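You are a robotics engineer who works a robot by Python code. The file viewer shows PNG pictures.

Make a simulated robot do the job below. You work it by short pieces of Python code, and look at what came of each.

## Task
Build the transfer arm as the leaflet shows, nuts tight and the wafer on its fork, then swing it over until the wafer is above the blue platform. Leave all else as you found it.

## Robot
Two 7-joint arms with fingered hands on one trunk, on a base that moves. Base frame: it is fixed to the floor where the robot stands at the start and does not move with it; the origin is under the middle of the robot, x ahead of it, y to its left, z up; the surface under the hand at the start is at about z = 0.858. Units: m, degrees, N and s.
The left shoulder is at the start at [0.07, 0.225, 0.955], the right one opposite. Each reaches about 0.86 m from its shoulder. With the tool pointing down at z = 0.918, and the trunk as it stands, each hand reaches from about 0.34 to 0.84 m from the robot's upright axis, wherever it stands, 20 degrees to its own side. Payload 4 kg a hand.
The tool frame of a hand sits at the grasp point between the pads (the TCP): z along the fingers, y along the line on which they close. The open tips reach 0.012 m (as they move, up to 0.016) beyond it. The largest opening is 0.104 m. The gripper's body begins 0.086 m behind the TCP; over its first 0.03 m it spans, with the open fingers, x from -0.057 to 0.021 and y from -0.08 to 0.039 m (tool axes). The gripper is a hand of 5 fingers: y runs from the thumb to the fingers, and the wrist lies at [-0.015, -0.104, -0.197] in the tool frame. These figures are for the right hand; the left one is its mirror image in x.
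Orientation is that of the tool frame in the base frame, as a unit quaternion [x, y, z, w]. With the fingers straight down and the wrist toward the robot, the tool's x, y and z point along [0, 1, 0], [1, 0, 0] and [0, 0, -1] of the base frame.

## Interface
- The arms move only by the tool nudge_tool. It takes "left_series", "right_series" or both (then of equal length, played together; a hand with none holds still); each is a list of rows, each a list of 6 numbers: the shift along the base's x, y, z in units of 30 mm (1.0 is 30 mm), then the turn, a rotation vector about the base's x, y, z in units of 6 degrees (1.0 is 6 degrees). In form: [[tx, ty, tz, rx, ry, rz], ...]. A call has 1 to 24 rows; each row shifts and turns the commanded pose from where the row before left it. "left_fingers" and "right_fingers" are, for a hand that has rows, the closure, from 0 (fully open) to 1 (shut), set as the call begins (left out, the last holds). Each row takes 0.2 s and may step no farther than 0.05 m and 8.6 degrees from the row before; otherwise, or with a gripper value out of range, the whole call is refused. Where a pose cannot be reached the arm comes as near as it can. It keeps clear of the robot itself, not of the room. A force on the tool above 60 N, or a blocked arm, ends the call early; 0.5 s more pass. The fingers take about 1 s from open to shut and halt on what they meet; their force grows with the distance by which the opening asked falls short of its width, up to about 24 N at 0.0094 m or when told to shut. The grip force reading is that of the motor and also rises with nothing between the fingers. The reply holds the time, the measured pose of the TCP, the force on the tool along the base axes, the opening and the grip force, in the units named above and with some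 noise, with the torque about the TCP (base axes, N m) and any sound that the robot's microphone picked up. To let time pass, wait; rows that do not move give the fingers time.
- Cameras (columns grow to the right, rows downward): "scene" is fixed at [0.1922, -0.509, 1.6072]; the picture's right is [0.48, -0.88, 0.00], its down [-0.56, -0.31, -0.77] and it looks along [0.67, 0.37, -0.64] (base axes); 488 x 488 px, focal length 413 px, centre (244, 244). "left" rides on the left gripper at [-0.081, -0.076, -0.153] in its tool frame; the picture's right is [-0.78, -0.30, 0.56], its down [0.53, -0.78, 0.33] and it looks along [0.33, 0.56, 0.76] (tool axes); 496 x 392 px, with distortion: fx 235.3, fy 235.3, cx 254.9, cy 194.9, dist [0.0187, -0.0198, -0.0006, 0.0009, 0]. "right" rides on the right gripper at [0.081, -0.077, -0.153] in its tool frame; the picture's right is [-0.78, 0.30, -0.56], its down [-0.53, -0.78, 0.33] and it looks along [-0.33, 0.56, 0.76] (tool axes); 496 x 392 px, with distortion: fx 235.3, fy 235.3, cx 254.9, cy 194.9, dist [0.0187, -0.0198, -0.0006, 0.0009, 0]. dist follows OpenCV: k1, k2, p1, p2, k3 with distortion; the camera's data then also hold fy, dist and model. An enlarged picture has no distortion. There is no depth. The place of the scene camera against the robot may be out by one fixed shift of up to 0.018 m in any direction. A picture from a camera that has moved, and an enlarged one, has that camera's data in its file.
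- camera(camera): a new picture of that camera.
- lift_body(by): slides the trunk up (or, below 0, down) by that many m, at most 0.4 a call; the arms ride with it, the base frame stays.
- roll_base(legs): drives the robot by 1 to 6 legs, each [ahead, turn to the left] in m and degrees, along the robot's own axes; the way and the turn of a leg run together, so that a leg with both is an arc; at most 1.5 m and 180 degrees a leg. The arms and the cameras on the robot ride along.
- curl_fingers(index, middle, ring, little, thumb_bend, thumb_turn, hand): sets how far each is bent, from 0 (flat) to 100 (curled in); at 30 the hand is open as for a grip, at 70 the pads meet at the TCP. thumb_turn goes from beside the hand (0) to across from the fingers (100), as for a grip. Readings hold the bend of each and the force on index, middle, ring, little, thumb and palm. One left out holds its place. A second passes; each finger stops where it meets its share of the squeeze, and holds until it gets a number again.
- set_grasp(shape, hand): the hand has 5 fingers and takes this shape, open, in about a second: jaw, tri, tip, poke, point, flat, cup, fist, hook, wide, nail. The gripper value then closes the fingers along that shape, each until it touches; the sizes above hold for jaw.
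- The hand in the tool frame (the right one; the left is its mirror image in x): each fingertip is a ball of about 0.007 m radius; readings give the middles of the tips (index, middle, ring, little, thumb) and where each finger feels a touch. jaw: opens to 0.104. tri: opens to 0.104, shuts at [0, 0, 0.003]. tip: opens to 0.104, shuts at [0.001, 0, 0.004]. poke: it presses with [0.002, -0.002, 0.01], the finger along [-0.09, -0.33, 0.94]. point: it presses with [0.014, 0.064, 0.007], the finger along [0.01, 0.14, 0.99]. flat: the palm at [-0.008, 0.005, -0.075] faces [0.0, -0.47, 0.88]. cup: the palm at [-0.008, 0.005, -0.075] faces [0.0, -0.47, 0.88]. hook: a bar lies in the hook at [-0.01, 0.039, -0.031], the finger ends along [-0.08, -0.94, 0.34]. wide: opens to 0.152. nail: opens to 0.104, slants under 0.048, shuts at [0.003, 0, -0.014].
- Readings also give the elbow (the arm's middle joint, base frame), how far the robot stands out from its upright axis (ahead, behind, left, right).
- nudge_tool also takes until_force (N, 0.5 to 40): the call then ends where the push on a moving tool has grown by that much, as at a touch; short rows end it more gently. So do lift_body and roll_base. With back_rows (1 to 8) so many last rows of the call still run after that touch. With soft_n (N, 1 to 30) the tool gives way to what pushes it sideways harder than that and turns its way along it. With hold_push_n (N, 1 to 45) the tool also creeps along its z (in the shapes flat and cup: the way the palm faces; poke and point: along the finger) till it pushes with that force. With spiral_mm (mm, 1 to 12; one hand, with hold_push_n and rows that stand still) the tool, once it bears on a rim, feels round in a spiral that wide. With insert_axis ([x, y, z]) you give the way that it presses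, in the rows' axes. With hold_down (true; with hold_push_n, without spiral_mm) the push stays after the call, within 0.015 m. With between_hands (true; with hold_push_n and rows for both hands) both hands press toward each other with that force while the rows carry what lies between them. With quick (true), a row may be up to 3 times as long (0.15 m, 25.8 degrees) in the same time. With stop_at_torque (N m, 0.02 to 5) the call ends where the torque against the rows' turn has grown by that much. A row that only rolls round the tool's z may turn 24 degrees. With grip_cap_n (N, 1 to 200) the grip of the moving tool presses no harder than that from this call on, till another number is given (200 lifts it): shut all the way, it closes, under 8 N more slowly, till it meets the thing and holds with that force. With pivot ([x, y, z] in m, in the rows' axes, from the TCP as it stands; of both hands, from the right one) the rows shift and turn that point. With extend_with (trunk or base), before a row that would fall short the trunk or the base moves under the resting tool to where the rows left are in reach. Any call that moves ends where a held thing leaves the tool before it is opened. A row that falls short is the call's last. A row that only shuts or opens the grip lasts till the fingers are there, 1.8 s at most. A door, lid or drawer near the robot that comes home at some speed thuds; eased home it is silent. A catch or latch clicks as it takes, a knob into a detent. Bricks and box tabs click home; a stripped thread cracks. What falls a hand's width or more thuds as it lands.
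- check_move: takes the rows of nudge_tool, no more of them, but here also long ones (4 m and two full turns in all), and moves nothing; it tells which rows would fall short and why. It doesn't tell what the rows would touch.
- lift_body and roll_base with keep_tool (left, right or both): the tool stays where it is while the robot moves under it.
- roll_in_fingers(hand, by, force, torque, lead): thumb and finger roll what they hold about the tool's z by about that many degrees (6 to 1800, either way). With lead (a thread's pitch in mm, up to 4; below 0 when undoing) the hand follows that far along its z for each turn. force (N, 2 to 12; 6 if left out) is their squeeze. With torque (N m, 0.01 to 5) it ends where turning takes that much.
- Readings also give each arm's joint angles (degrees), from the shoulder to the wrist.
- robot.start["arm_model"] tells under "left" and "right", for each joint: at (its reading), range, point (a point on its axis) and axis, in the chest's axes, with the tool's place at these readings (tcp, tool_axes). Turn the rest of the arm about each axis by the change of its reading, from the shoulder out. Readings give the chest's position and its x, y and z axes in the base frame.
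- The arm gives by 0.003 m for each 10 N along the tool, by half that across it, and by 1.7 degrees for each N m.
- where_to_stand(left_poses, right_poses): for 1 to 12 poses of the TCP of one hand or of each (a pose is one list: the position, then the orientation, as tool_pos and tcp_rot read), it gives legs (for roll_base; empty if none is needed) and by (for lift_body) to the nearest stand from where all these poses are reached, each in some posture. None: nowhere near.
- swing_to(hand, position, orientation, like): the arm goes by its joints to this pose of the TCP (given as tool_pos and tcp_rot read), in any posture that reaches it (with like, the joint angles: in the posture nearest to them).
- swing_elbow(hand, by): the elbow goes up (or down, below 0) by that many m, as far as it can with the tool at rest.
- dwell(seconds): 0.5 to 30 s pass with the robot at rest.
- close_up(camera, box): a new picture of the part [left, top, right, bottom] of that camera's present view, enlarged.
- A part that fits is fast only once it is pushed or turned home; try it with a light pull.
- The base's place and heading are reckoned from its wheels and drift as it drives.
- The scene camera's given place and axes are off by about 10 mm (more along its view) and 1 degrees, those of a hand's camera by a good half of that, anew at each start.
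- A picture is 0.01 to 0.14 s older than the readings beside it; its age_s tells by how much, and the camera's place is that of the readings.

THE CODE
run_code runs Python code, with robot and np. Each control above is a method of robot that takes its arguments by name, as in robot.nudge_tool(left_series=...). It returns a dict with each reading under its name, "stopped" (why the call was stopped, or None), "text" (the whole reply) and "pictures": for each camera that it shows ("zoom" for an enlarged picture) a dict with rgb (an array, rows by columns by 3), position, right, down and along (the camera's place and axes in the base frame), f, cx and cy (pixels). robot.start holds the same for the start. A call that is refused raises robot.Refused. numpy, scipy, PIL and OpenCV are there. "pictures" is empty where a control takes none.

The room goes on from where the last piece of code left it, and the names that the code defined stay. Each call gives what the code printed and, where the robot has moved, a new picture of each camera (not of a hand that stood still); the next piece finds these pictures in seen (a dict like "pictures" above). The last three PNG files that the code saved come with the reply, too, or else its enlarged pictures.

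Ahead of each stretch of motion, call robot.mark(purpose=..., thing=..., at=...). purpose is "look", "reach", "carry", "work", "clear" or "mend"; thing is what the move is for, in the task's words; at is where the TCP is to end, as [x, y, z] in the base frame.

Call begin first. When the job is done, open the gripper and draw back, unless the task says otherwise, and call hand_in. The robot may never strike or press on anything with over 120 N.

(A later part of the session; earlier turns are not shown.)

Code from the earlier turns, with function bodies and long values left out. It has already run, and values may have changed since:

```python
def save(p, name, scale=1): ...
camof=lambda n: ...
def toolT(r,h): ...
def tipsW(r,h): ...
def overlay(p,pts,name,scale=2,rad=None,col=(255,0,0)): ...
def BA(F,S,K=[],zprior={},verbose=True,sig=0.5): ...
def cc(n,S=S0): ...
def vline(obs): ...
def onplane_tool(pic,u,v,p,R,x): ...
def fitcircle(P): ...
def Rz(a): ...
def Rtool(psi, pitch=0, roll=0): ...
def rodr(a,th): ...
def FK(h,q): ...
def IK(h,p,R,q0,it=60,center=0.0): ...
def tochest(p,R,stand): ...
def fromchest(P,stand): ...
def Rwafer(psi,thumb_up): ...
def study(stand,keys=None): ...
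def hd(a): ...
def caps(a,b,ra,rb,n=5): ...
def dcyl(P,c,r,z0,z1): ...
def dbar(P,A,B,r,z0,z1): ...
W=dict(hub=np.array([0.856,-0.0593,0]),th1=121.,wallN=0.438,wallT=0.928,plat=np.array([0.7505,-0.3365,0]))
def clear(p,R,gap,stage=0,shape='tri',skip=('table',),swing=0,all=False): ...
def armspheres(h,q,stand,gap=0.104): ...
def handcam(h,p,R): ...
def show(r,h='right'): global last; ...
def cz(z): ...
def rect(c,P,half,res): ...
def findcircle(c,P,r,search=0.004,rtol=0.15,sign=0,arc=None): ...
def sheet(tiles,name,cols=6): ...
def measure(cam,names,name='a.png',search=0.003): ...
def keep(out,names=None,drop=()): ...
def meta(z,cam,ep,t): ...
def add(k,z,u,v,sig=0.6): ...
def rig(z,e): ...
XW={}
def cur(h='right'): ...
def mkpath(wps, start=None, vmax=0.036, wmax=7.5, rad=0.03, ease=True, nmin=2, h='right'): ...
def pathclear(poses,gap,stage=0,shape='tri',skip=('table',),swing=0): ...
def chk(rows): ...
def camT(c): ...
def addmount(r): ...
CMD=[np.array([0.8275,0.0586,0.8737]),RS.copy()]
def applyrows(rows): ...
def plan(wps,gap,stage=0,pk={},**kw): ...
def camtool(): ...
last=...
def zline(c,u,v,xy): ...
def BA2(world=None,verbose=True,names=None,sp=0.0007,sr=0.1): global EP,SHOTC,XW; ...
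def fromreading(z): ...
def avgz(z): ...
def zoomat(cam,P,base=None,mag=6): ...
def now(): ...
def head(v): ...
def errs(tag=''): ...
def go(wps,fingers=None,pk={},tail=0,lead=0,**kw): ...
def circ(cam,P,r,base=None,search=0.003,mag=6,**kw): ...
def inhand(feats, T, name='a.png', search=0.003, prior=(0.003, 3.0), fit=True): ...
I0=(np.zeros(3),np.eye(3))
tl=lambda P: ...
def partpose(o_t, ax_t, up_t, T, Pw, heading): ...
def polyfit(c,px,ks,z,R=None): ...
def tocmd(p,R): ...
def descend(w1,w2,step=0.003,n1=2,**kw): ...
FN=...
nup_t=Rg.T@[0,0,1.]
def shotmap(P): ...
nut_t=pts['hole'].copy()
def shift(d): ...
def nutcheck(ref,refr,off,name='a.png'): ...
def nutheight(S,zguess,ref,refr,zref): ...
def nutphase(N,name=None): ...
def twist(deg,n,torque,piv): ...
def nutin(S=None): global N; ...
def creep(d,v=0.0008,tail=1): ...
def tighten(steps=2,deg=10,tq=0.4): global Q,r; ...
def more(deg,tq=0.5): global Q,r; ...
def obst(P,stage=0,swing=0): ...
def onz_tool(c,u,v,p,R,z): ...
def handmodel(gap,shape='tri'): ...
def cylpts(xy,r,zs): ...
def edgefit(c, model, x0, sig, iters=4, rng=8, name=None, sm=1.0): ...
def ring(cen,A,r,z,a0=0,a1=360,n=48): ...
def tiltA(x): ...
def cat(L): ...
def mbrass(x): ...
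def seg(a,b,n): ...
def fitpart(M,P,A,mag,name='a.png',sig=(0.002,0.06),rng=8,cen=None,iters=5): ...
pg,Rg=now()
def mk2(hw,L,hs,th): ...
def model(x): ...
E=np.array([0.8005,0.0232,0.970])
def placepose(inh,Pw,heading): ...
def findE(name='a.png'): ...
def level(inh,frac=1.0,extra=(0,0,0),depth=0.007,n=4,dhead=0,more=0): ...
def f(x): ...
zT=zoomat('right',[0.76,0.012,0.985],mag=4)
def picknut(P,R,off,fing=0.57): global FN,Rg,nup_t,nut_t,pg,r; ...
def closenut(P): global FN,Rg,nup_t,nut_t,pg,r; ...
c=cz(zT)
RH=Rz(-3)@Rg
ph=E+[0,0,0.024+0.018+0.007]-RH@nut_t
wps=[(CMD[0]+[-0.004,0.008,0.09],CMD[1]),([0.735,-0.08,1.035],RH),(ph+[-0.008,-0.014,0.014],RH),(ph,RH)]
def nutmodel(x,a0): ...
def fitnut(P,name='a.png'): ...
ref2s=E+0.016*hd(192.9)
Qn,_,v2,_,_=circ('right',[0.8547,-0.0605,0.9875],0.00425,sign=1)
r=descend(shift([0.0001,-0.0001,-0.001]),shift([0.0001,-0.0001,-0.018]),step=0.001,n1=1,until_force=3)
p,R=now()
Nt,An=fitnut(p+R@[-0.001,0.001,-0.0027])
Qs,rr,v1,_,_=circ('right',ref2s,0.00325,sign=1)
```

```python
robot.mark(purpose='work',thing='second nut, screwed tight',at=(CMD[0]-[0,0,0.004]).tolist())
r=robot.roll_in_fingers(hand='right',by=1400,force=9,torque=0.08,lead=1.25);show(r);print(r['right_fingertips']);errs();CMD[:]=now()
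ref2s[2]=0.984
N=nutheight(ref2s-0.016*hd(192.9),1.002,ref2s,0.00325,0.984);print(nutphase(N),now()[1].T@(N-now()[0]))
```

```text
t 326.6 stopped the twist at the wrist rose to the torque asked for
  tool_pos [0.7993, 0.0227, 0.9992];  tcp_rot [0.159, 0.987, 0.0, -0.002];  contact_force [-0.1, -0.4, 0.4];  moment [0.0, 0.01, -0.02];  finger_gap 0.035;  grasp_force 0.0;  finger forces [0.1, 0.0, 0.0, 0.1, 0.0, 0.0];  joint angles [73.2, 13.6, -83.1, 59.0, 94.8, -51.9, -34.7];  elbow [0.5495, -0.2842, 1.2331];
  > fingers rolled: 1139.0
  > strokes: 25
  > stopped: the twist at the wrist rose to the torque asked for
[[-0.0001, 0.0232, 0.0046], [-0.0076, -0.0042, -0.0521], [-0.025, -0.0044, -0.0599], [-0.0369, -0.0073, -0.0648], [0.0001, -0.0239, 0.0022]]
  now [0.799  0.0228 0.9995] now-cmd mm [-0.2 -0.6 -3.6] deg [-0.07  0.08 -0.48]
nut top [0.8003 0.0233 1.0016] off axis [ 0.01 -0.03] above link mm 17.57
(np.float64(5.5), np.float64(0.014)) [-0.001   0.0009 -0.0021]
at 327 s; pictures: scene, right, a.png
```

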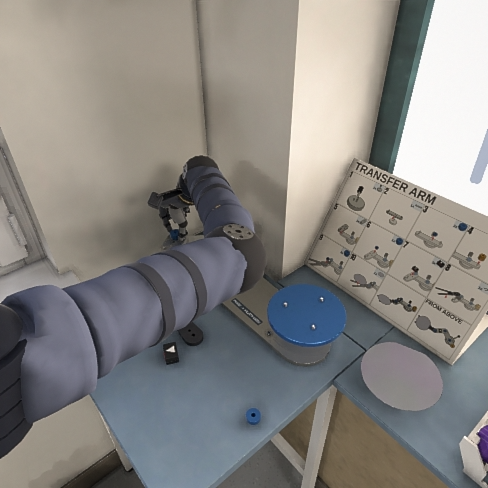

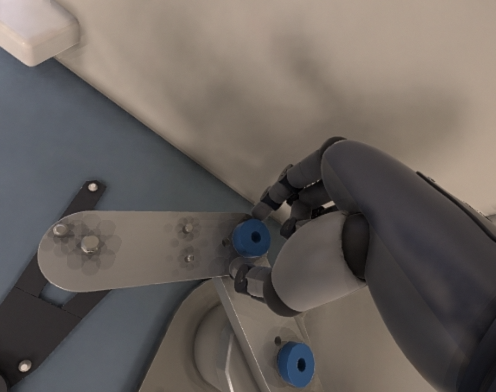

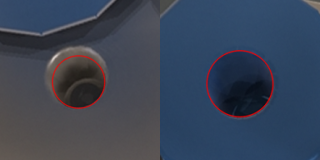

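```python
r=robot.nudge_tool(right_series=[[0]*6]*7,right_fingers=1.0,grip_cap_n=200);show(r);print(r['right_fingertips']);CMD[:]=now()
Q,t_=nutin();print(t_,'phase',nutphase(Q,'a.png'))
def step(deg,tq=0.31):
    global r,Q,t_
    m0=max(last['right_moment'][2],0);p,R=now()
    r=twist(-deg,max(3,int(round(deg/2.5))),max(0.05,tq-m0),(Q-p)*[1,1,0]);Q,t_=nutin();print('   ',t_,'phase',nutphase(Q,'b.png'))
    return r['stopped'] or abs(r['right_fingertips'][4][0])>0.007 or r['right_moment'][2]>0.29 or abs(t_[0])>0.003
for dg in (18,14,12):
    if step(dg): break
```

```text
t 329.1 stopped None
  tool_pos [0.7994, 0.0229, 0.9989];  tcp_rot [0.159, 0.987, 0.001, -0.002];  contact_force [0.9, 0.9, 0.3];  moment [0.02, -0.02, -0.01];  finger_gap 0.0217;  grasp_force 18.4;  finger forces [16.6, 0.0, 0.1, 0.0, 16.0, 0.0];  joint angles [73.1, 13.6, -83.1, 59.0, 94.8, -51.8, -34.7];  elbow [0.5495, -0.2842, 1.2331];
  > right joints allow a turn about the tool's z of: [140.0, -30.0]
[[0.0012, 0.0184, 0.0038], [-0.0091, -0.0023, -0.0595], [-0.0246, -0.0052, -0.0655], [-0.0371, -0.0046, -0.0709], [0.0005, -0.0179, 0.0029]]
[-0.0008  0.0006 -0.0023] phase (np.float64(5.0), np.float64(0.0139))
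t 331.4 stopped None
  tool_pos [0.7935, 0.033, 0.9976];  tcp_rot [0.303, 0.953, 0.004, -0.004];  contact_force [-6.4, 14.8, -0.2];  moment [0.02, 0.0, 0.05];  finger_gap 0.0063;  grasp_force 23.8;  finger forces [31.4, 0.1, 0.0, 0.0, 0.0, 0.0];  joint angles [74.7, 16.2, -88.5, 69.3, 78.9, -44.9, -1.7];  elbow [0.5504, -0.3014, 1.2429];
  > right joints allow a turn about the tool's z of: [120.0, -50.0]
psi 54.70629436427378 [0.0022, 0.0059, 0.0022] [0.0082, 0.0047, -0.0021]
    [-0.0143 -0.0067 -0.0035] phase (np.float64(1.0), np.float64(0.0144))
at 331 s; pictures: scene, right, left, a.png, b.png
```

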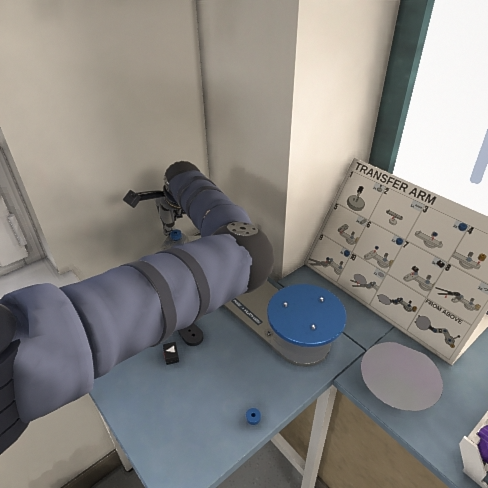

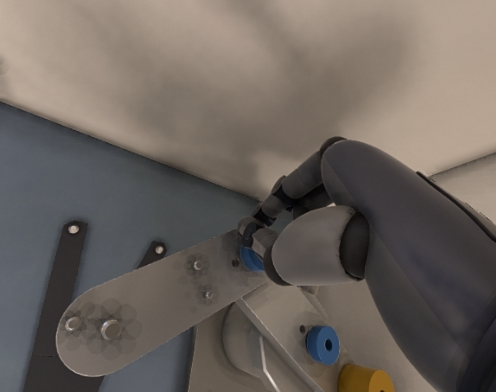

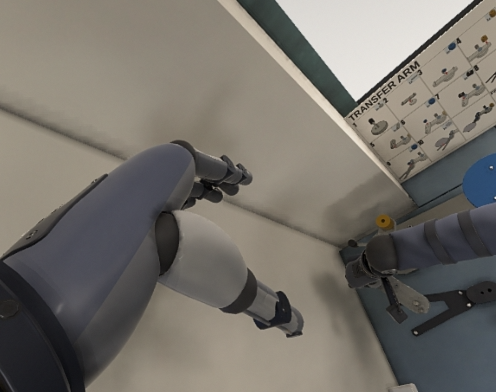

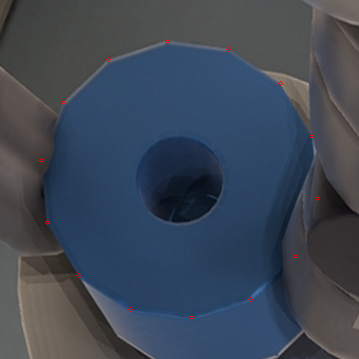

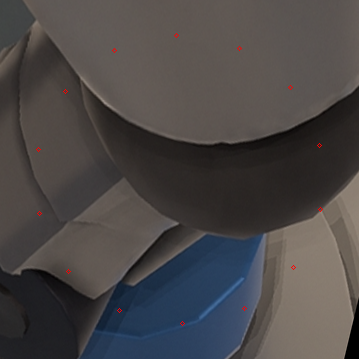

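```python
robot.mark(purpose='mend',thing='grip on the second nut',at=[0.8,0.023,1.0])
r=robot.nudge_tool(right_series=[[0]*6],right_fingers=0.54);show(r);CMD[:]=now()
N=np.array([0.8003,0.0233,1.0016]);Q,t_=nutin();print(Q,t_,'phase',nutphase(Q,'a.png'))
RT=Rtool(72)
r=go([(CMD[0]+[0,0,0.02],CMD[1]),(np.r_[N[:2],1.028],RT)],pk=dict(vmax=0.012,wmax=5),tail=1)
r=robot.set_grasp(shape='tri',hand='right');show(r);errs()
Q,t_=nutin();print(Q,t_,'phase',nutphase(Q,'b.png'))
Qn,_,v2,_,_=circ('right',[0.8547,-0.0605,0.9875],0.00425,sign=1);print(Qn,head(Q-Qn))
```

```text
t 333.9 stopped None
  tool_pos [0.793, 0.037, 0.9997];  tcp_rot [0.302, 0.953, 0.007, -0.006];  contact_force [-0.6, -0.9, 0.9];  moment [0.02, -0.02, 0.02];  finger_gap 0.0477;  grasp_force 0.0;  finger forces [0.1, 0.1, 0.0, 0.0, 0.0, 0.0];  joint angles [74.6, 15.8, -88.2, 69.4, 78.6, -45.2, -1.3];  elbow [0.5508, -0.2981, 1.2407];
  > right joints allow a turn about the tool's z of: [120.0, -50.0]
[0.7998 0.0233 1.0016] [-0.0132 -0.0065 -0.0024] phase (np.float64(3.5), np.float64(0.0139))
t 336.1 stopped None
  tool_pos [0.8068, 0.0093, 1.0274];  tcp_rot [0.163, 0.987, -0.002, 0.006];  contact_force [0.0, 0.2, -0.5];  moment [0.01, -0.02, 0.0];  finger_gap 0.0477;  grasp_force 0.0;  finger forces [0.1, 0.0, 0.1, 0.0, 0.0, 0.1];  joint angles [75.1, 15.5, -81.1, 61.2, 93.6, -54.7, -33.2];  elbow [0.5489, -0.2949, 1.2425];
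  > right joints allow a turn about the tool's z of: [140.0, -30.0]
  now [0.8067 0.0093 1.0276] now-cmd mm [  6.4 -14.   -0.4] deg [-0.39 -0.66 -0.75]
t 337.0 stopped None
  tool_pos [0.807, 0.0092, 1.0271];  tcp_rot [0.163, 0.987, -0.002, 0.006];  contact_force [0.3, 0.1, -1.3];  moment [0.0, -0.02, 0.03];  finger_gap 0.097;  grasp_force 0.1;  finger forces [0.0, 0.0, 0.1, 0.0, 0.0, 0.1];  joint angles [75.1, 15.5, -81.0, 61.0, 93.7, -54.7, -33.3];  elbow [0.5489, -0.2949, 1.2425];
  now [0.8069 0.0093 1.0273] now-cmd mm [  6.6 -14.   -0.7] deg [-0.38 -0.65 -0.75]
[0.7998 0.0226 1.0016] [0.0113 0.0104 0.0255] phase (np.float64(3.5), np.float64(0.014))
[ 0.854  -0.0608  0.9875] 123.01275299147008
at 337 s; pictures: scene, right, left, a.png, b.png
```

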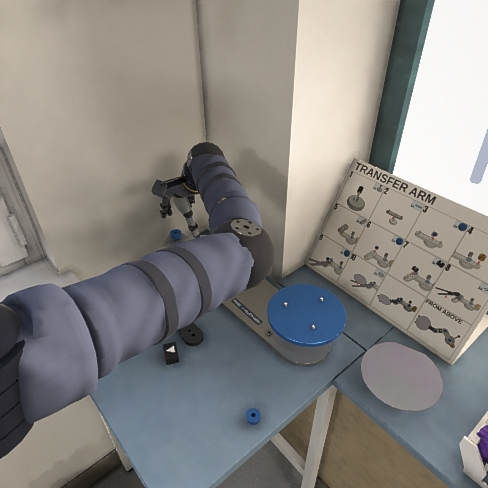

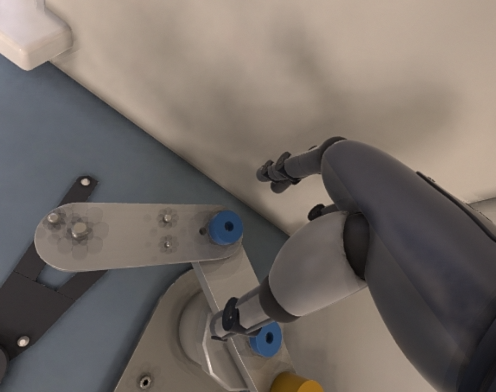

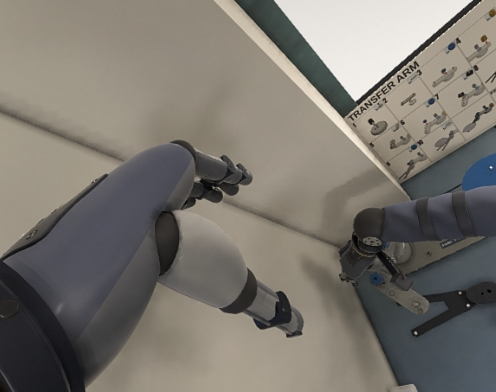

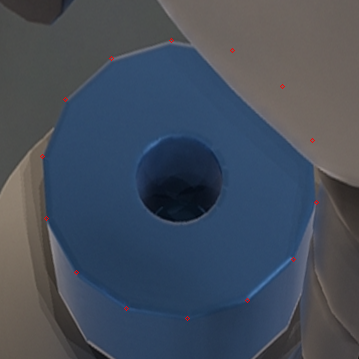

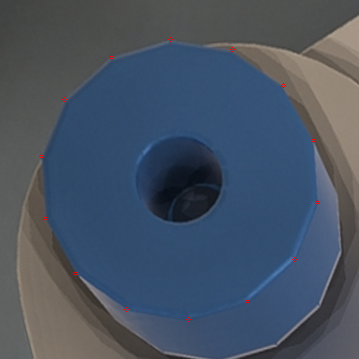

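```python
CMD[:]=now()
def around(Qn,R,zt):
    global r,Q,t_
    tg=np.r_[Qn[:2],zt]-R@[0.001,-0.0005,0]
    r=go([(tg+[0,0,0.016],R),(tg,R)],fingers=0.57,pk=dict(vmax=0.008),tail=1)
    Q,t_=nutin();print('nut in tool',t_)
around(Q,RT,0.9995)
def centre(want=0.0008,tol=0.0011):
    global r,Q,t_
    for i in range(2):
        if abs(t_[0]-want)<tol and abs(t_[1]+0.0005)<0.0025: return True
        e=now()[1]@[t_[0]-want,(t_[1]+0.0005)*0.7,0]
        r=creep(e*0.8,v=0.0007,tail=0);Q,t_=nutin();print('nut in tool',t_)
    return abs(t_[0]-want)<tol
print(centre())
```

```text
t 338.9 stopped None
  tool_pos [0.8, 0.0255, 1.0];  tcp_rot [0.155, 0.988, -0.002, -0.001];  contact_force [-0.2, 0.1, -0.4];  moment [0.0, 0.02, -0.01];  finger_gap 0.0446;  grasp_force 0.1;  finger forces [0.1, 0.0, 0.0, 0.1, 0.0, 0.0];  joint angles [72.4, 12.9, -81.1, 58.3, 93.1, -53.2, -35.0];  elbow [0.5498, -0.2808, 1.2267];
  > right joints allow a turn about the tool's z of: [140.0, -30.0]
  now [0.8008 0.0246 0.9998] now-cmd mm [-0.1  1.8  0.3] deg [-0.25  0.06  0.1 ]
nut in tool [ 0.0005 -0.0014 -0.0018]
True
at 339 s; pictures: scene, right, 778_zoom.png
```

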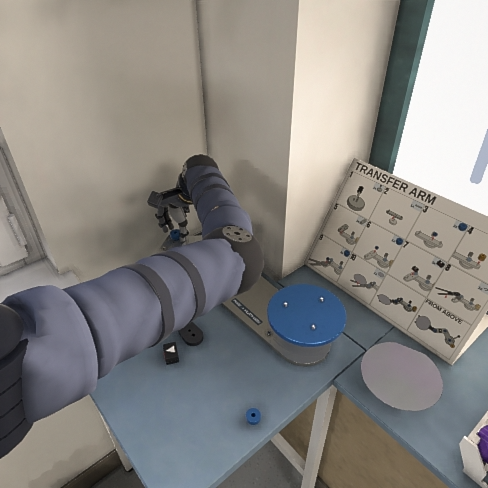

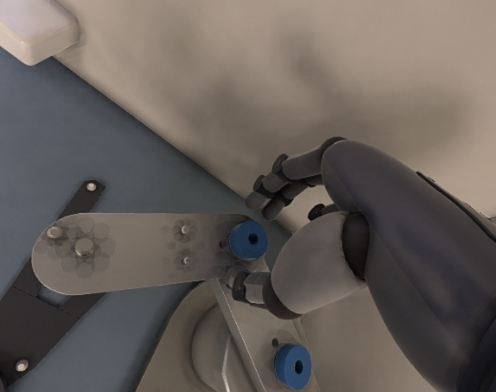

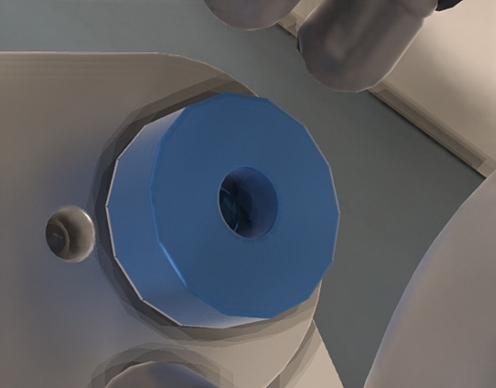

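```python
robot.mark(purpose='work',thing='second nut, screwed tight',at=CMD[0].tolist())
def twist(deg,n,torque,piv,sh_=(0,0,0)):
    rows=[np.r_[np.array(sh_)/n/0.03,0,0,deg/n/6].tolist()]*n
    r=robot.nudge_tool(right_series=rows,stop_at_torque=torque,pivot=[float(x) for x in piv]);show(r)
    p,R=now();CMD[1]=R;print('psi %.1f'%head(R[:,1]),r['right_fingertips'][0],r['right_fingertips'][4]);return r
def step(deg,tq=0.32):
    global r,Q,t_
    m0=max(last['right_moment'][2],0);p,R=now()
    r=twist(-deg,max(3,int(round(deg/2.2))),max(0.06,tq-m0),(Q-p)*[1,1,0],R@[np.clip(t_[0]-0.0005,-0.001,0.0005)*0.6,0,0]);Q,t_=nutin();print('   ',t_,'phase',nutphase(Q,'b.png'))
    return bool(r['stopped'] or r['right_fingertips'][4][0]>0.002 or r['right_fingertips'][4][0]<-0.007 or r['right_moment'][2]>0.285 or abs(t_[0])>0.0028)
r=robot.nudge_tool(right_series=[[0]*6]*9,right_fingers=1.0,grip_cap_n=200);show(r);print(r['right_fingertips'])
Q,t_=nutin();print(t_,'phase',nutphase(Q,'a.png'))
for dg in (12,11,11,11):
    if step(dg): break
```

```text
t 342.0 stopped None
  tool_pos [0.8, 0.025, 0.9999];  tcp_rot [0.155, 0.988, -0.002, -0.001];  contact_force [-0.1, 2.4, -0.6];  moment [0.02, 0.02, 0.01];  finger_gap 0.0182;  grasp_force 17.1;  finger forces [8.5, 9.7, 0.0, 0.0, 16.0, 0.1];  joint angles [72.3, 13.1, -81.0, 58.4, 93.1, -53.2, -35.1];  elbow [0.5491, -0.2827, 1.2297];
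  > right joints allow a turn about the tool's z of: [140.0, -30.0]
[[0.0092, 0.0162, 0.004], [-0.0085, 0.015, 0.0043], [-0.0253, -0.0051, -0.0657], [-0.0373, -0.0058, -0.07], [0.0002, -0.0196, 0.003]]
[ 0.0006 -0.0008 -0.0019] phase (np.float64(4.0), np.float64(0.0139))
t 343.4 stopped None
  tool_pos [0.7998, 0.0255, 1.0];  tcp_rot [0.256, 0.967, -0.001, -0.002];  contact_force [-1.5, 3.7, -0.5];  moment [0.04, -0.05, 0.11];  finger_gap 0.0166;  grasp_force 24.1;  finger forces [10.6, 11.6, 0.0, 0.0, 20.7, 0.0];  joint angles [74.0, 15.6, -86.0, 65.4, 84.9, -47.2, -14.1];  elbow [0.5487, -0.2952, 1.2367];
  > right joints allow a turn about the tool's z of: [130.0, -40.0]
psi 60.2 [0.0105, 0.0149, 0.0034] [-0.0031, -0.0195, 0.0026]
    [-0.0004 -0.0008 -0.0016] phase (np.float64(3.0), np.float64(0.0139))
t 344.8 stopped None
  tool_pos [0.8004, 0.025, 0.9998];  tcp_rot [0.346, 0.938, -0.001, 0.001];  contact_force [-2.6, 2.9, 0.7];  moment [0.06, 0.01, 0.22];  finger_gap 0.0166;  grasp_force 24.3;  finger forces [16.2, 11.2, 0.0, 0.0, 22.6, 0.0];  joint angles [75.8, 16.7, -90.1, 70.4, 74.4, -44.7, 6.8];  elbow [0.5493, -0.3031, 1.2452];
  > right joints allow a turn about the tool's z of: [120.0, -50.0]
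psi 49.5 [0.0088, 0.0153, 0.0032] [-0.0031, -0.0195, 0.0026]
    [ 0.0002 -0.0004 -0.0018] phase (np.float64(23.0), np.float64(0.0139))
t 346.1 stopped None
  tool_pos [0.8011, 0.0239, 0.9987];  tcp_rot [0.436, 0.9, 0.002, -0.002];  contact_force [-0.9, 0.6, 0.6];  moment [0.03, -0.01, 0.29];  finger_gap 0.0166;  grasp_force 24.4;  finger forces [16.3, 10.4, 0.1, 0.1, 24.0, 0.0];  joint angles [75.9, 16.8, -91.1, 73.9, 62.6, -46.9, 26.9];  elbow [0.5493, -0.3031, 1.2452];
  > right joints allow a turn about the tool's z of: [100.0, -60.0]
psi 38.3 [0.0088, 0.0153, 0.0032] [-0.0009, -0.0185, 0.0031]
    [ 0.0012 -0.0008 -0.0024] phase (np.float64(11.5), np.float64(0.0138))
at 346 s; pictures: scene, right, a.png, b.png
```

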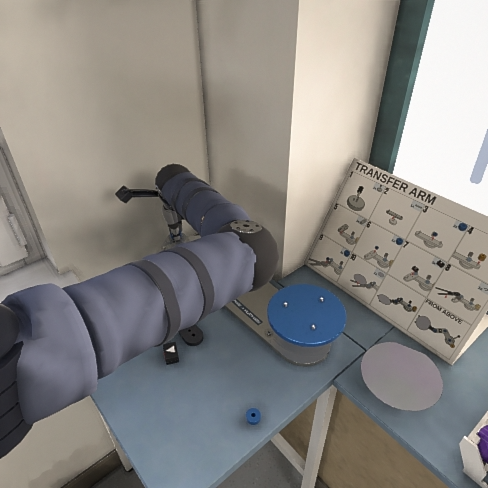

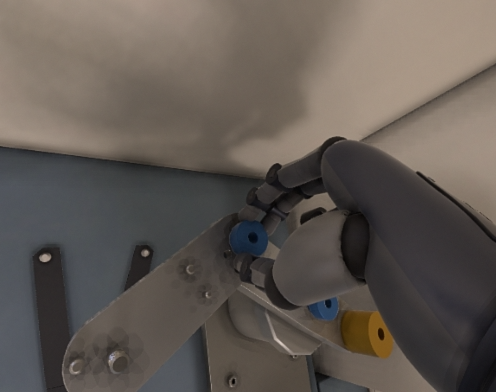

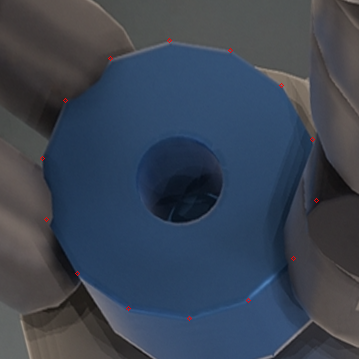

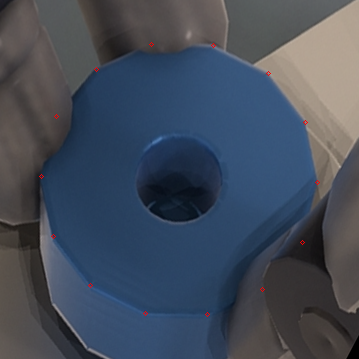

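```python
ph0=nutphase(Q)[0]
for i in range(4):
    m0=last['right_moment'][2];p,R=now()
    r=twist(-6,3,0.15,(Q-p)*[1,1,0],R@[np.clip(t_[0]-0.0016,-0.001,0.0005)*0.7,0,0]);Q,t_=nutin();ph1=nutphase(Q,'b.png')[0];dph=(ph0-ph1+6)%(360/14)-6;ph0=ph1
    print('   ',t_,'turned',dph)
    if r['stopped'] or r['right_fingertips'][4][0]>0.0012 or r['right_fingertips'][4][0]<-0.006 or r['right_moment'][2]>0.39 or abs(t_[0]-0.001)>0.0022 or dph<2.5: break
```

```text
t 347.0 stopped None
  tool_pos [0.8009, 0.0236, 0.9987];  tcp_rot [0.481, 0.877, 0.001, -0.001];  contact_force [1.6, 2.8, 1.0];  moment [0.03, -0.03, 0.35];  finger_gap 0.0165;  grasp_force 24.2;  finger forces [16.8, 11.0, 0.1, 0.1, 22.7, 0.0];  joint angles [75.8, 16.4, -91.2, 75.4, 56.9, -49.7, 36.5];  elbow [0.5503, -0.3035, 1.2461];
  > right joints allow a turn about the tool's z of: [100.0, -70.0]
psi 32.5 [0.0106, 0.0151, 0.0037] [-0.001, -0.0189, 0.002]
    [ 0.0015 -0.0008 -0.0027] turned 5.5
t 348.1 stopped None
  tool_pos [0.802, 0.0226, 0.9982];  tcp_rot [0.526, 0.85, 0.001, -0.002];  contact_force [-1.5, 2.5, -0.3];  moment [0.06, -0.02, 0.35];  finger_gap 0.0159;  grasp_force 23.9;  finger forces [17.6, 10.1, 0.0, 0.1, 24.1, 0.0];  joint angles [76.3, 15.8, -92.3, 76.2, 53.0, -52.2, 45.5];  elbow [0.5492, -0.2966, 1.2455];
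  > right joints allow a turn about the tool's z of: [90.0, -80.0]
psi 26.5 [0.0106, 0.0151, 0.0037] [-0.0013, -0.0187, 0.0035]
    [ 0.0024 -0.0011 -0.0032] turned 6.0
t 349.0 stopped None
  tool_pos [0.8035, 0.0198, 0.9983];  tcp_rot [0.57, 0.822, -0.001, 0.0];  contact_force [1.9, -3.7, -1.6];  moment [0.01, -0.04, 0.3];  finger_gap 0.0158;  grasp_force 23.8;  finger forces [16.0, 9.8, 0.1, 0.0, 25.5, 0.0];  joint angles [76.1, 14.9, -92.0, 76.8, 48.9, -56.3, 53.2];  elbow [0.5536, -0.2923, 1.2471];
  > right joints allow a turn about the tool's z of: [90.0, -80.0]
psi 20.5 [0.0093, 0.0162, 0.0038] [0.0022, -0.0189, 0.0028]
    [ 0.005  -0.0013 -0.0025] turned 2.7142857142857153
at 349 s; pictures: scene, right, b.png
```

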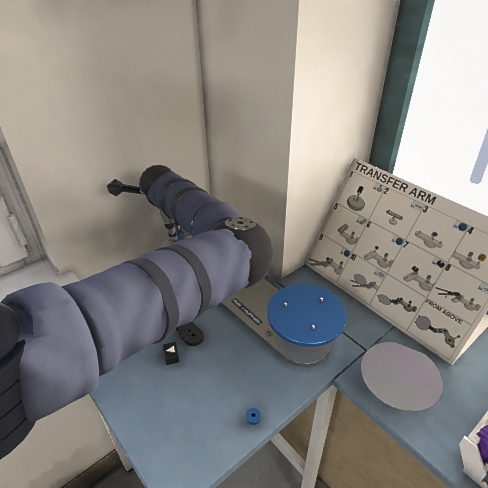

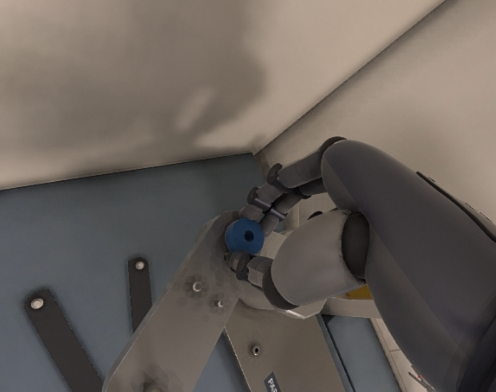

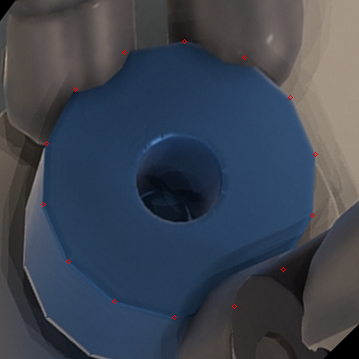

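```python
print(W.keys())
print(last['text'])
print(CMD, now())
```

```text
dict_keys(['hub', 'th1', 'wallN', 'wallT', 'plat'])
time_s: 349.0
left_tool_pos: [0.6807, -0.049, 1.568]
left_tcp_rot: [0.807, 0.579, 0.113, 0.008]
left_contact_force: [0.4, 0.2, 0.1]
left_moment: [0.0, -0.01, -0.04]
left_finger_gap: 0.1036
left_grasp_force: 0.2
left_shape: jaw
left_bend: [30.0, 30.0, 30.0, 30.0, 30.0, 97.0]
left_finger forces: [0.0, 0.0, 0.0, 0.1, 0.0, 0.0]
left_fingertips: [[-0.0057, 0.058, 0.0023], [0.0111, 0.0587, 0.0047], [0.028, 0.0599, 0.0005], [0.0427, 0.0568, -0.0189], [0.0002, -0.059, 0.0024]]
left_joint angles: [139.7, 2.8, -82.2, 58.7, 92.2, -93.8, 36.9]
left_elbow: [0.4536, 0.2198, 1.5765]
right_tool_pos: [0.8035, 0.0198, 0.9983]
right_tcp_rot: [0.57, 0.822, -0.001, 0.0]
right_contact_force: [1.9, -3.7, -1.6]
right_moment: [0.01, -0.04, 0.3]
right_finger_gap: 0.0158
right_grasp_force: 23.8
right_shape: tri
right_bend: [63.0, 66.0, 100.0, 100.0, 60.0, 100.0]
right_finger forces: [16.0, 9.8, 0.1, 0.0, 25.5, 0.0]
right_fingertips: [[0.0093, 0.0162, 0.0038], [-0.0075, 0.0135, 0.0039], [-0.0253, -0.0056, -0.0656], [-0.0373, -0.0058, -0.07], [0.0022, -0.0189, 0.0028]]
right_touch: [[0.0085, 0.0125, 0.0043], [-0.0058, 0.009, 0.0036], -, -, [0.0034, -0.0146, 0.003]]
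right_joint angles: [76.1, 14.9, -92.0, 76.8, 48.9, -56.3, 53.2]
right_elbow: [0.5536, -0.2923, 1.2471]
right joints allow a turn about the tool's z of: [90.0, -80.0]
trunk travel left (down, up): [-0.82, 0.12]
robot x, y, heading: [0.1698, 0.0035, -0.1]
stands out: [0.689, 0.27, 0.308, 0.357]
chest position: [0.1702, -0.0008, 1.3244]
chest axes: [[1.0, -0.004, -0.0007], [0.004, 1.0, 0.0004], [0.0007, -0.0004, 1.0]]
[array([0.8009, 0.0228, 0.9995]), array([[-0.3495,  0.9369, -0.0011],
       [ 0.9369,  0.3495, -0.0032],
       [-0.0026, -0.0021, -1.    ]])] (array([0.8038, 0.02  , 0.9991]), array([[-0.3495,  0.9369, -0.0011],
       [ 0.9369,  0.3495, -0.0032],
       [-0.0026, -0.0021, -1.    ]]))
at 349 s; pictures: none, as the robot has not moved
```

```python
b=robot.camera(camera='right')['pictures']['right'];save(b,'a.png',2)
s=robot.camera(camera='scene')['pictures']['scene'];save(s,'b.png',2)
SP=np.array([0.5837,-0.1047,0.875])
Rs=Rtool(44.5)
p0=CMD[0]
wps=[(p0+[0,0,0.035],CMD[1]),(np.r_[0.70,-0.06,1.03],Rtool(32)),(np.r_[SP[:2],0.94],Rs),(np.r_[SP[:2],0.905],Rs)]
plan(wps,0.05,5)
```

```text
(0.0135, 'nut2', 0, 12) every row is in reach
 12
at 349 s; pictures: scene, a.png, b.png
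```

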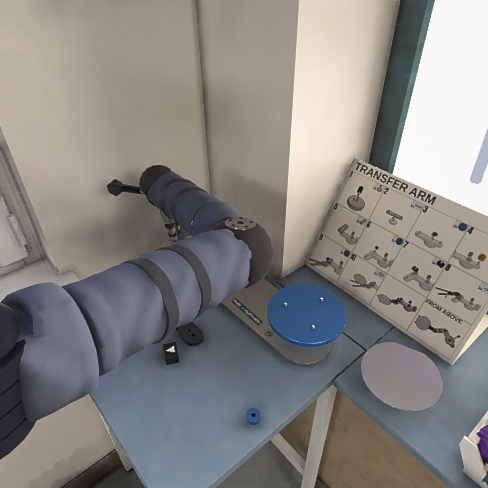

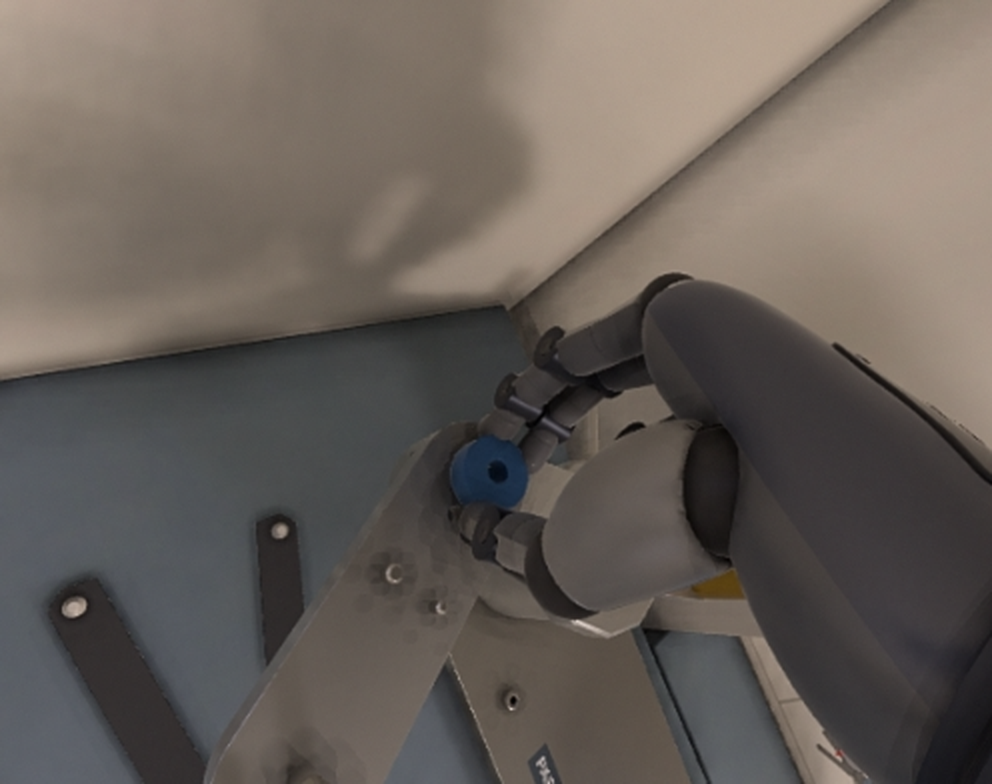

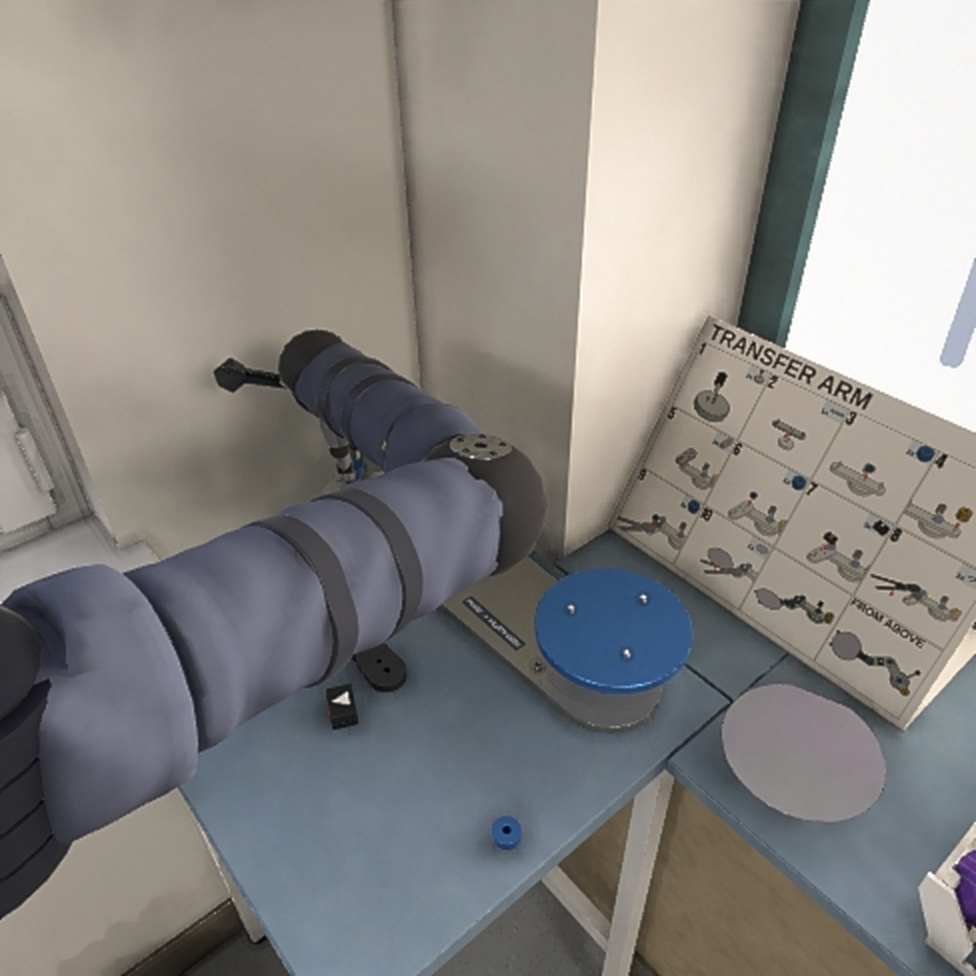

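```python
zPins0=zoomat('right',np.array([0.7557,0.013,0.988]),mag=6);save(zPins0,'c.png',2)
robot.mark(purpose='clear',thing='elbow nut',at=[0.8035,0.02,1.033])
r=robot.nudge_tool(right_series=[[0]*6]*2,right_fingers=0.54);show(r);errs()
print(r['right_fingertips'])
```

```text
t 351.4 stopped None
  tool_pos [0.8039, 0.0196, 0.9981];  tcp_rot [0.568, 0.823, -0.001, 0.001];  contact_force [-0.1, 0.4, -0.3];  moment [0.01, 0.0, 0.04];  finger_gap 0.0481;  grasp_force 0.1;  finger forces [0.0, 0.0, 0.0, 0.0, 0.1, 0.1];  joint angles [76.0, 14.9, -92.0, 76.5, 49.1, -56.0, 52.6];  elbow [0.5536, -0.2923, 1.2471];
  > right joints allow a turn about the tool's z of: [90.0, -80.0]
  now [0.8043 0.0189 0.9989] now-cmd mm [ 3.3 -3.9 -0.6] deg [-0.12 -0.04  0.35]
[[0.0087, 0.0312, 0.0043], [-0.0086, 0.031, 0.0041], [-0.0253, -0.0072, -0.0562], [-0.0367, -0.0079, -0.0622], [0.0, -0.0329, 0.002]]
at 351 s; pictures: scene, right, c.png
```

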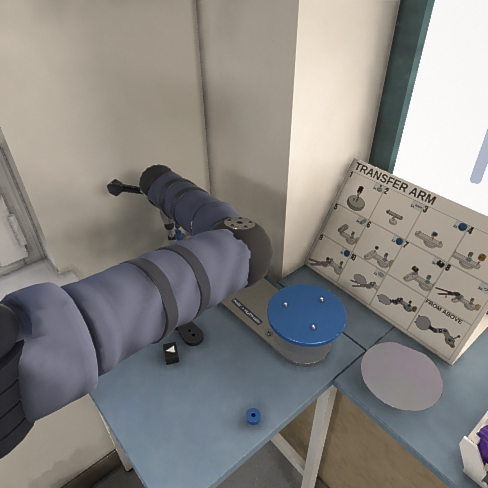

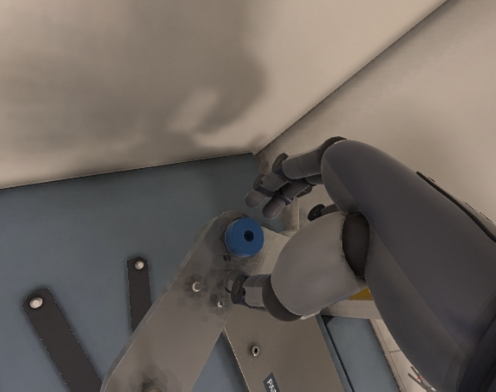

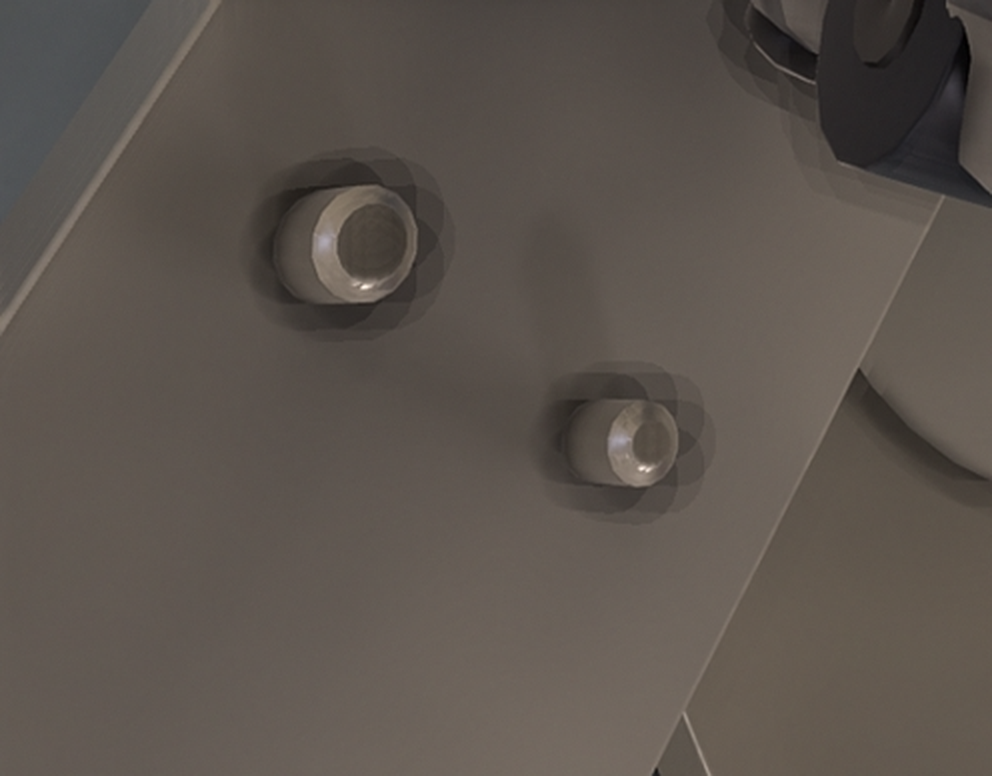

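```python
A2=Rz(192.9);E3=np.r_[0.8005,0.0233,0.984]
def pinm(P,r,h,ch,a0):
    I=np.eye(3)
    return cat([ring(P,I,r,h-ch,n=36),ring(P,I,r-ch,h,n=24),ring(P,I,r,0,a0-70,a0+70,n=16)])
zP=zoomat('right',np.array([0.7557,0.013,0.988]),mag=6);c=cz(zP)
res=[]
for y,r_ in [(-0.01,0.0027),(0.01,0.002)]:
    P=E3+A2@[0.046,y,0];a0=head(c['position']-P)
    Q,rr,vis=findcircle(c,P+[0,0,0.0073],r_,0.002,rtol=0.2);print(Q,rr)
    x,sd,e=edgefit(c,lambda x:pinm(np.r_[x[:2],0.984],x[2],x[3],x[4],a0),[Q[0],Q[1],rr,0.0083,0.001],[.001,.001,.0003,.001,.0003],iters=4,rng=5,name='a.png' if y<0 else 'b.png')
    print(x.round(5),sd.round(5),e, A2.T@(np.r_[x[:2],0.984]-E3));res.append(x)
print('spacing',np.linalg.norm(res[0][:2]-res[1][:2]),'heading',head(np.r_[res[1][:2]-res[0][:2],0])-90)
Q,t_=nutin();print(Q,t_)
```

```text
[0.7545 0.0239 0.9913] 0.0029313303192161416
[0.7549 0.0235 0.0029 0.0069 0.001 ] [0.     0.     0.     0.0001 0.    ] 0.2400639970609554 [ 0.0444 -0.0104  0.    ]
[0.7583 0.0045 0.9913] 0.002164772595236789
[0.7584 0.0044 0.0022 0.0081 0.001 ] [0.     0.     0.     0.0001 0.    ] 0.26965697062384714 [0.0452 0.009  0.    ]
spacing 0.01939472149139226 heading -169.40779752068406
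[0.801  0.0232 1.0016] [ 0.0052 -0.0015 -0.0027]
at 351 s; pictures: a.png, b.png
```

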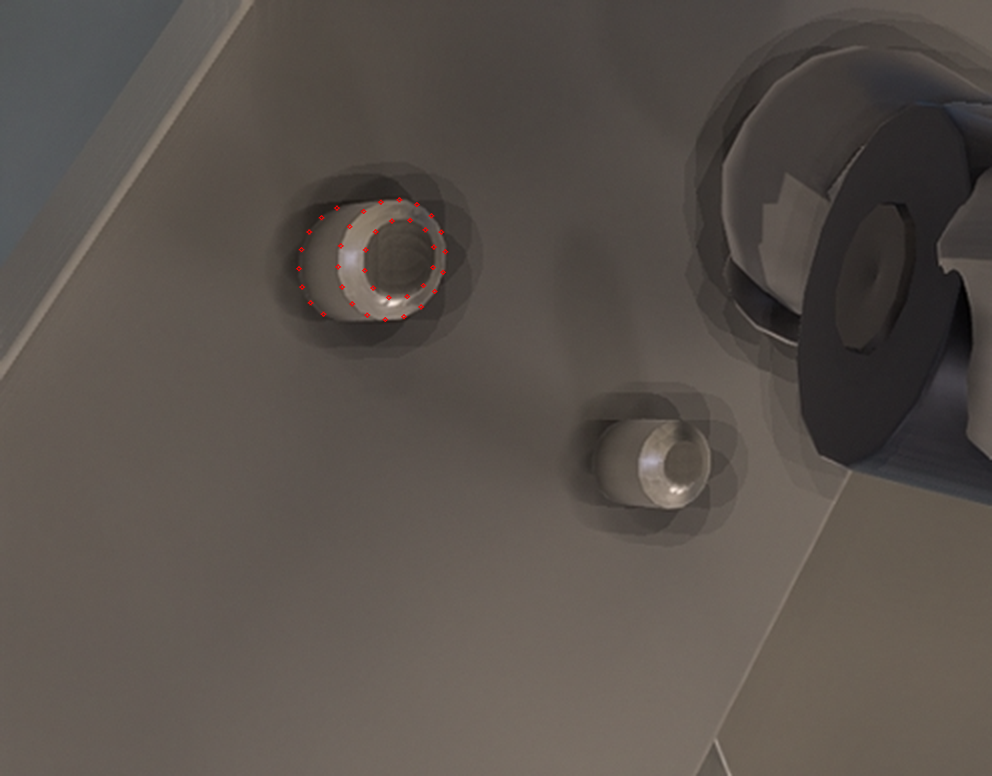

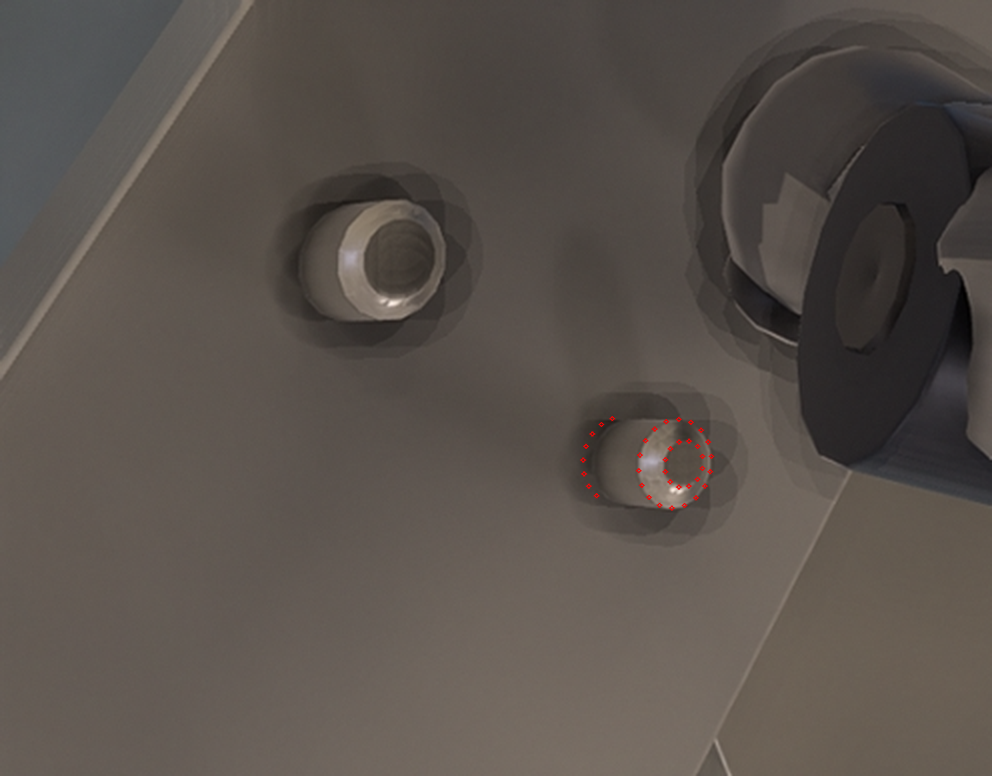

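```python
res=[]
for y,r_ in [(-0.01,0.0029),(0.01,0.0022)]:
    P=E3+A2@[0.0445,y,0];a0=head(c['position']-P)
    x,sd,e=edgefit(c,lambda x:pinm(np.r_[x[:2],0.984],x[2],0.007,0.001,a0),[P[0],P[1],r_],[.001,.001,.0003],iters=4,rng=12)
    print(x.round(5),e, A2.T@(np.r_[x[:2],0.984]-E3));res.append(x)
PINS=[np.r_[x[:2],0.984] for x in res]
print('spacing',np.linalg.norm(res[0][:2]-res[1][:2]),'heading',head(np.r_[res[1][:2]-res[0][:2],0])-90)
p0=CMD[0].copy()
robot.mark(purpose='reach',thing='sensor',at=[0.5837,-0.1047,0.875])
wps=[(p0+[0,0,0.04],CMD[1]),(np.r_[0.70,-0.06,1.035],Rtool(32)),(np.r_[SP[:2]+[0.005,0],0.955],Rs),(np.r_[SP[:2],0.91],Rs)]
plan(wps,0.056,5)
r=go(wps,fingers=0.46,tail=1)
z=zoomat('right',np.r_[SP[:2],0.872],mag=4.5);save(z,'a.png',2);zS1=z
```

```text
[0.7549 0.0236 0.0029] 0.22209084683975078 [ 0.0444 -0.0104  0.    ]
[0.7588 0.004  0.0022] 0.28477794182444827 [0.045  0.0095 0.    ]
spacing 0.019909948952285567 heading -168.70344476096733
(0.0162, 'nut2', 0, 12) every row is in reach
 12
t 354.7 stopped None
  tool_pos [0.5851, -0.1031, 0.9094];  tcp_rot [0.392, 0.92, 0.0, 0.0];  contact_force [-0.4, -0.6, -0.4];  moment [0.01, -0.02, 0.01];  finger_gap 0.0549;  grasp_force 0.1;  finger forces [0.0, 0.0, 0.1, 0.1, 0.0, 0.0];  joint angles [61.1, 50.0, -100.3, 119.5, 28.6, -43.6, 47.9];  elbow [0.4365, -0.4676, 1.2072];
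  > right joints allow a turn about the tool's z of: [130.0, -30.0]
  now [ 0.5856 -0.1031  0.9093] now-cmd mm [ 1.9  1.6 -0.7] deg [ 0.   -0.01 -0.61]
at 355 s; pictures: scene, right, a.png
```

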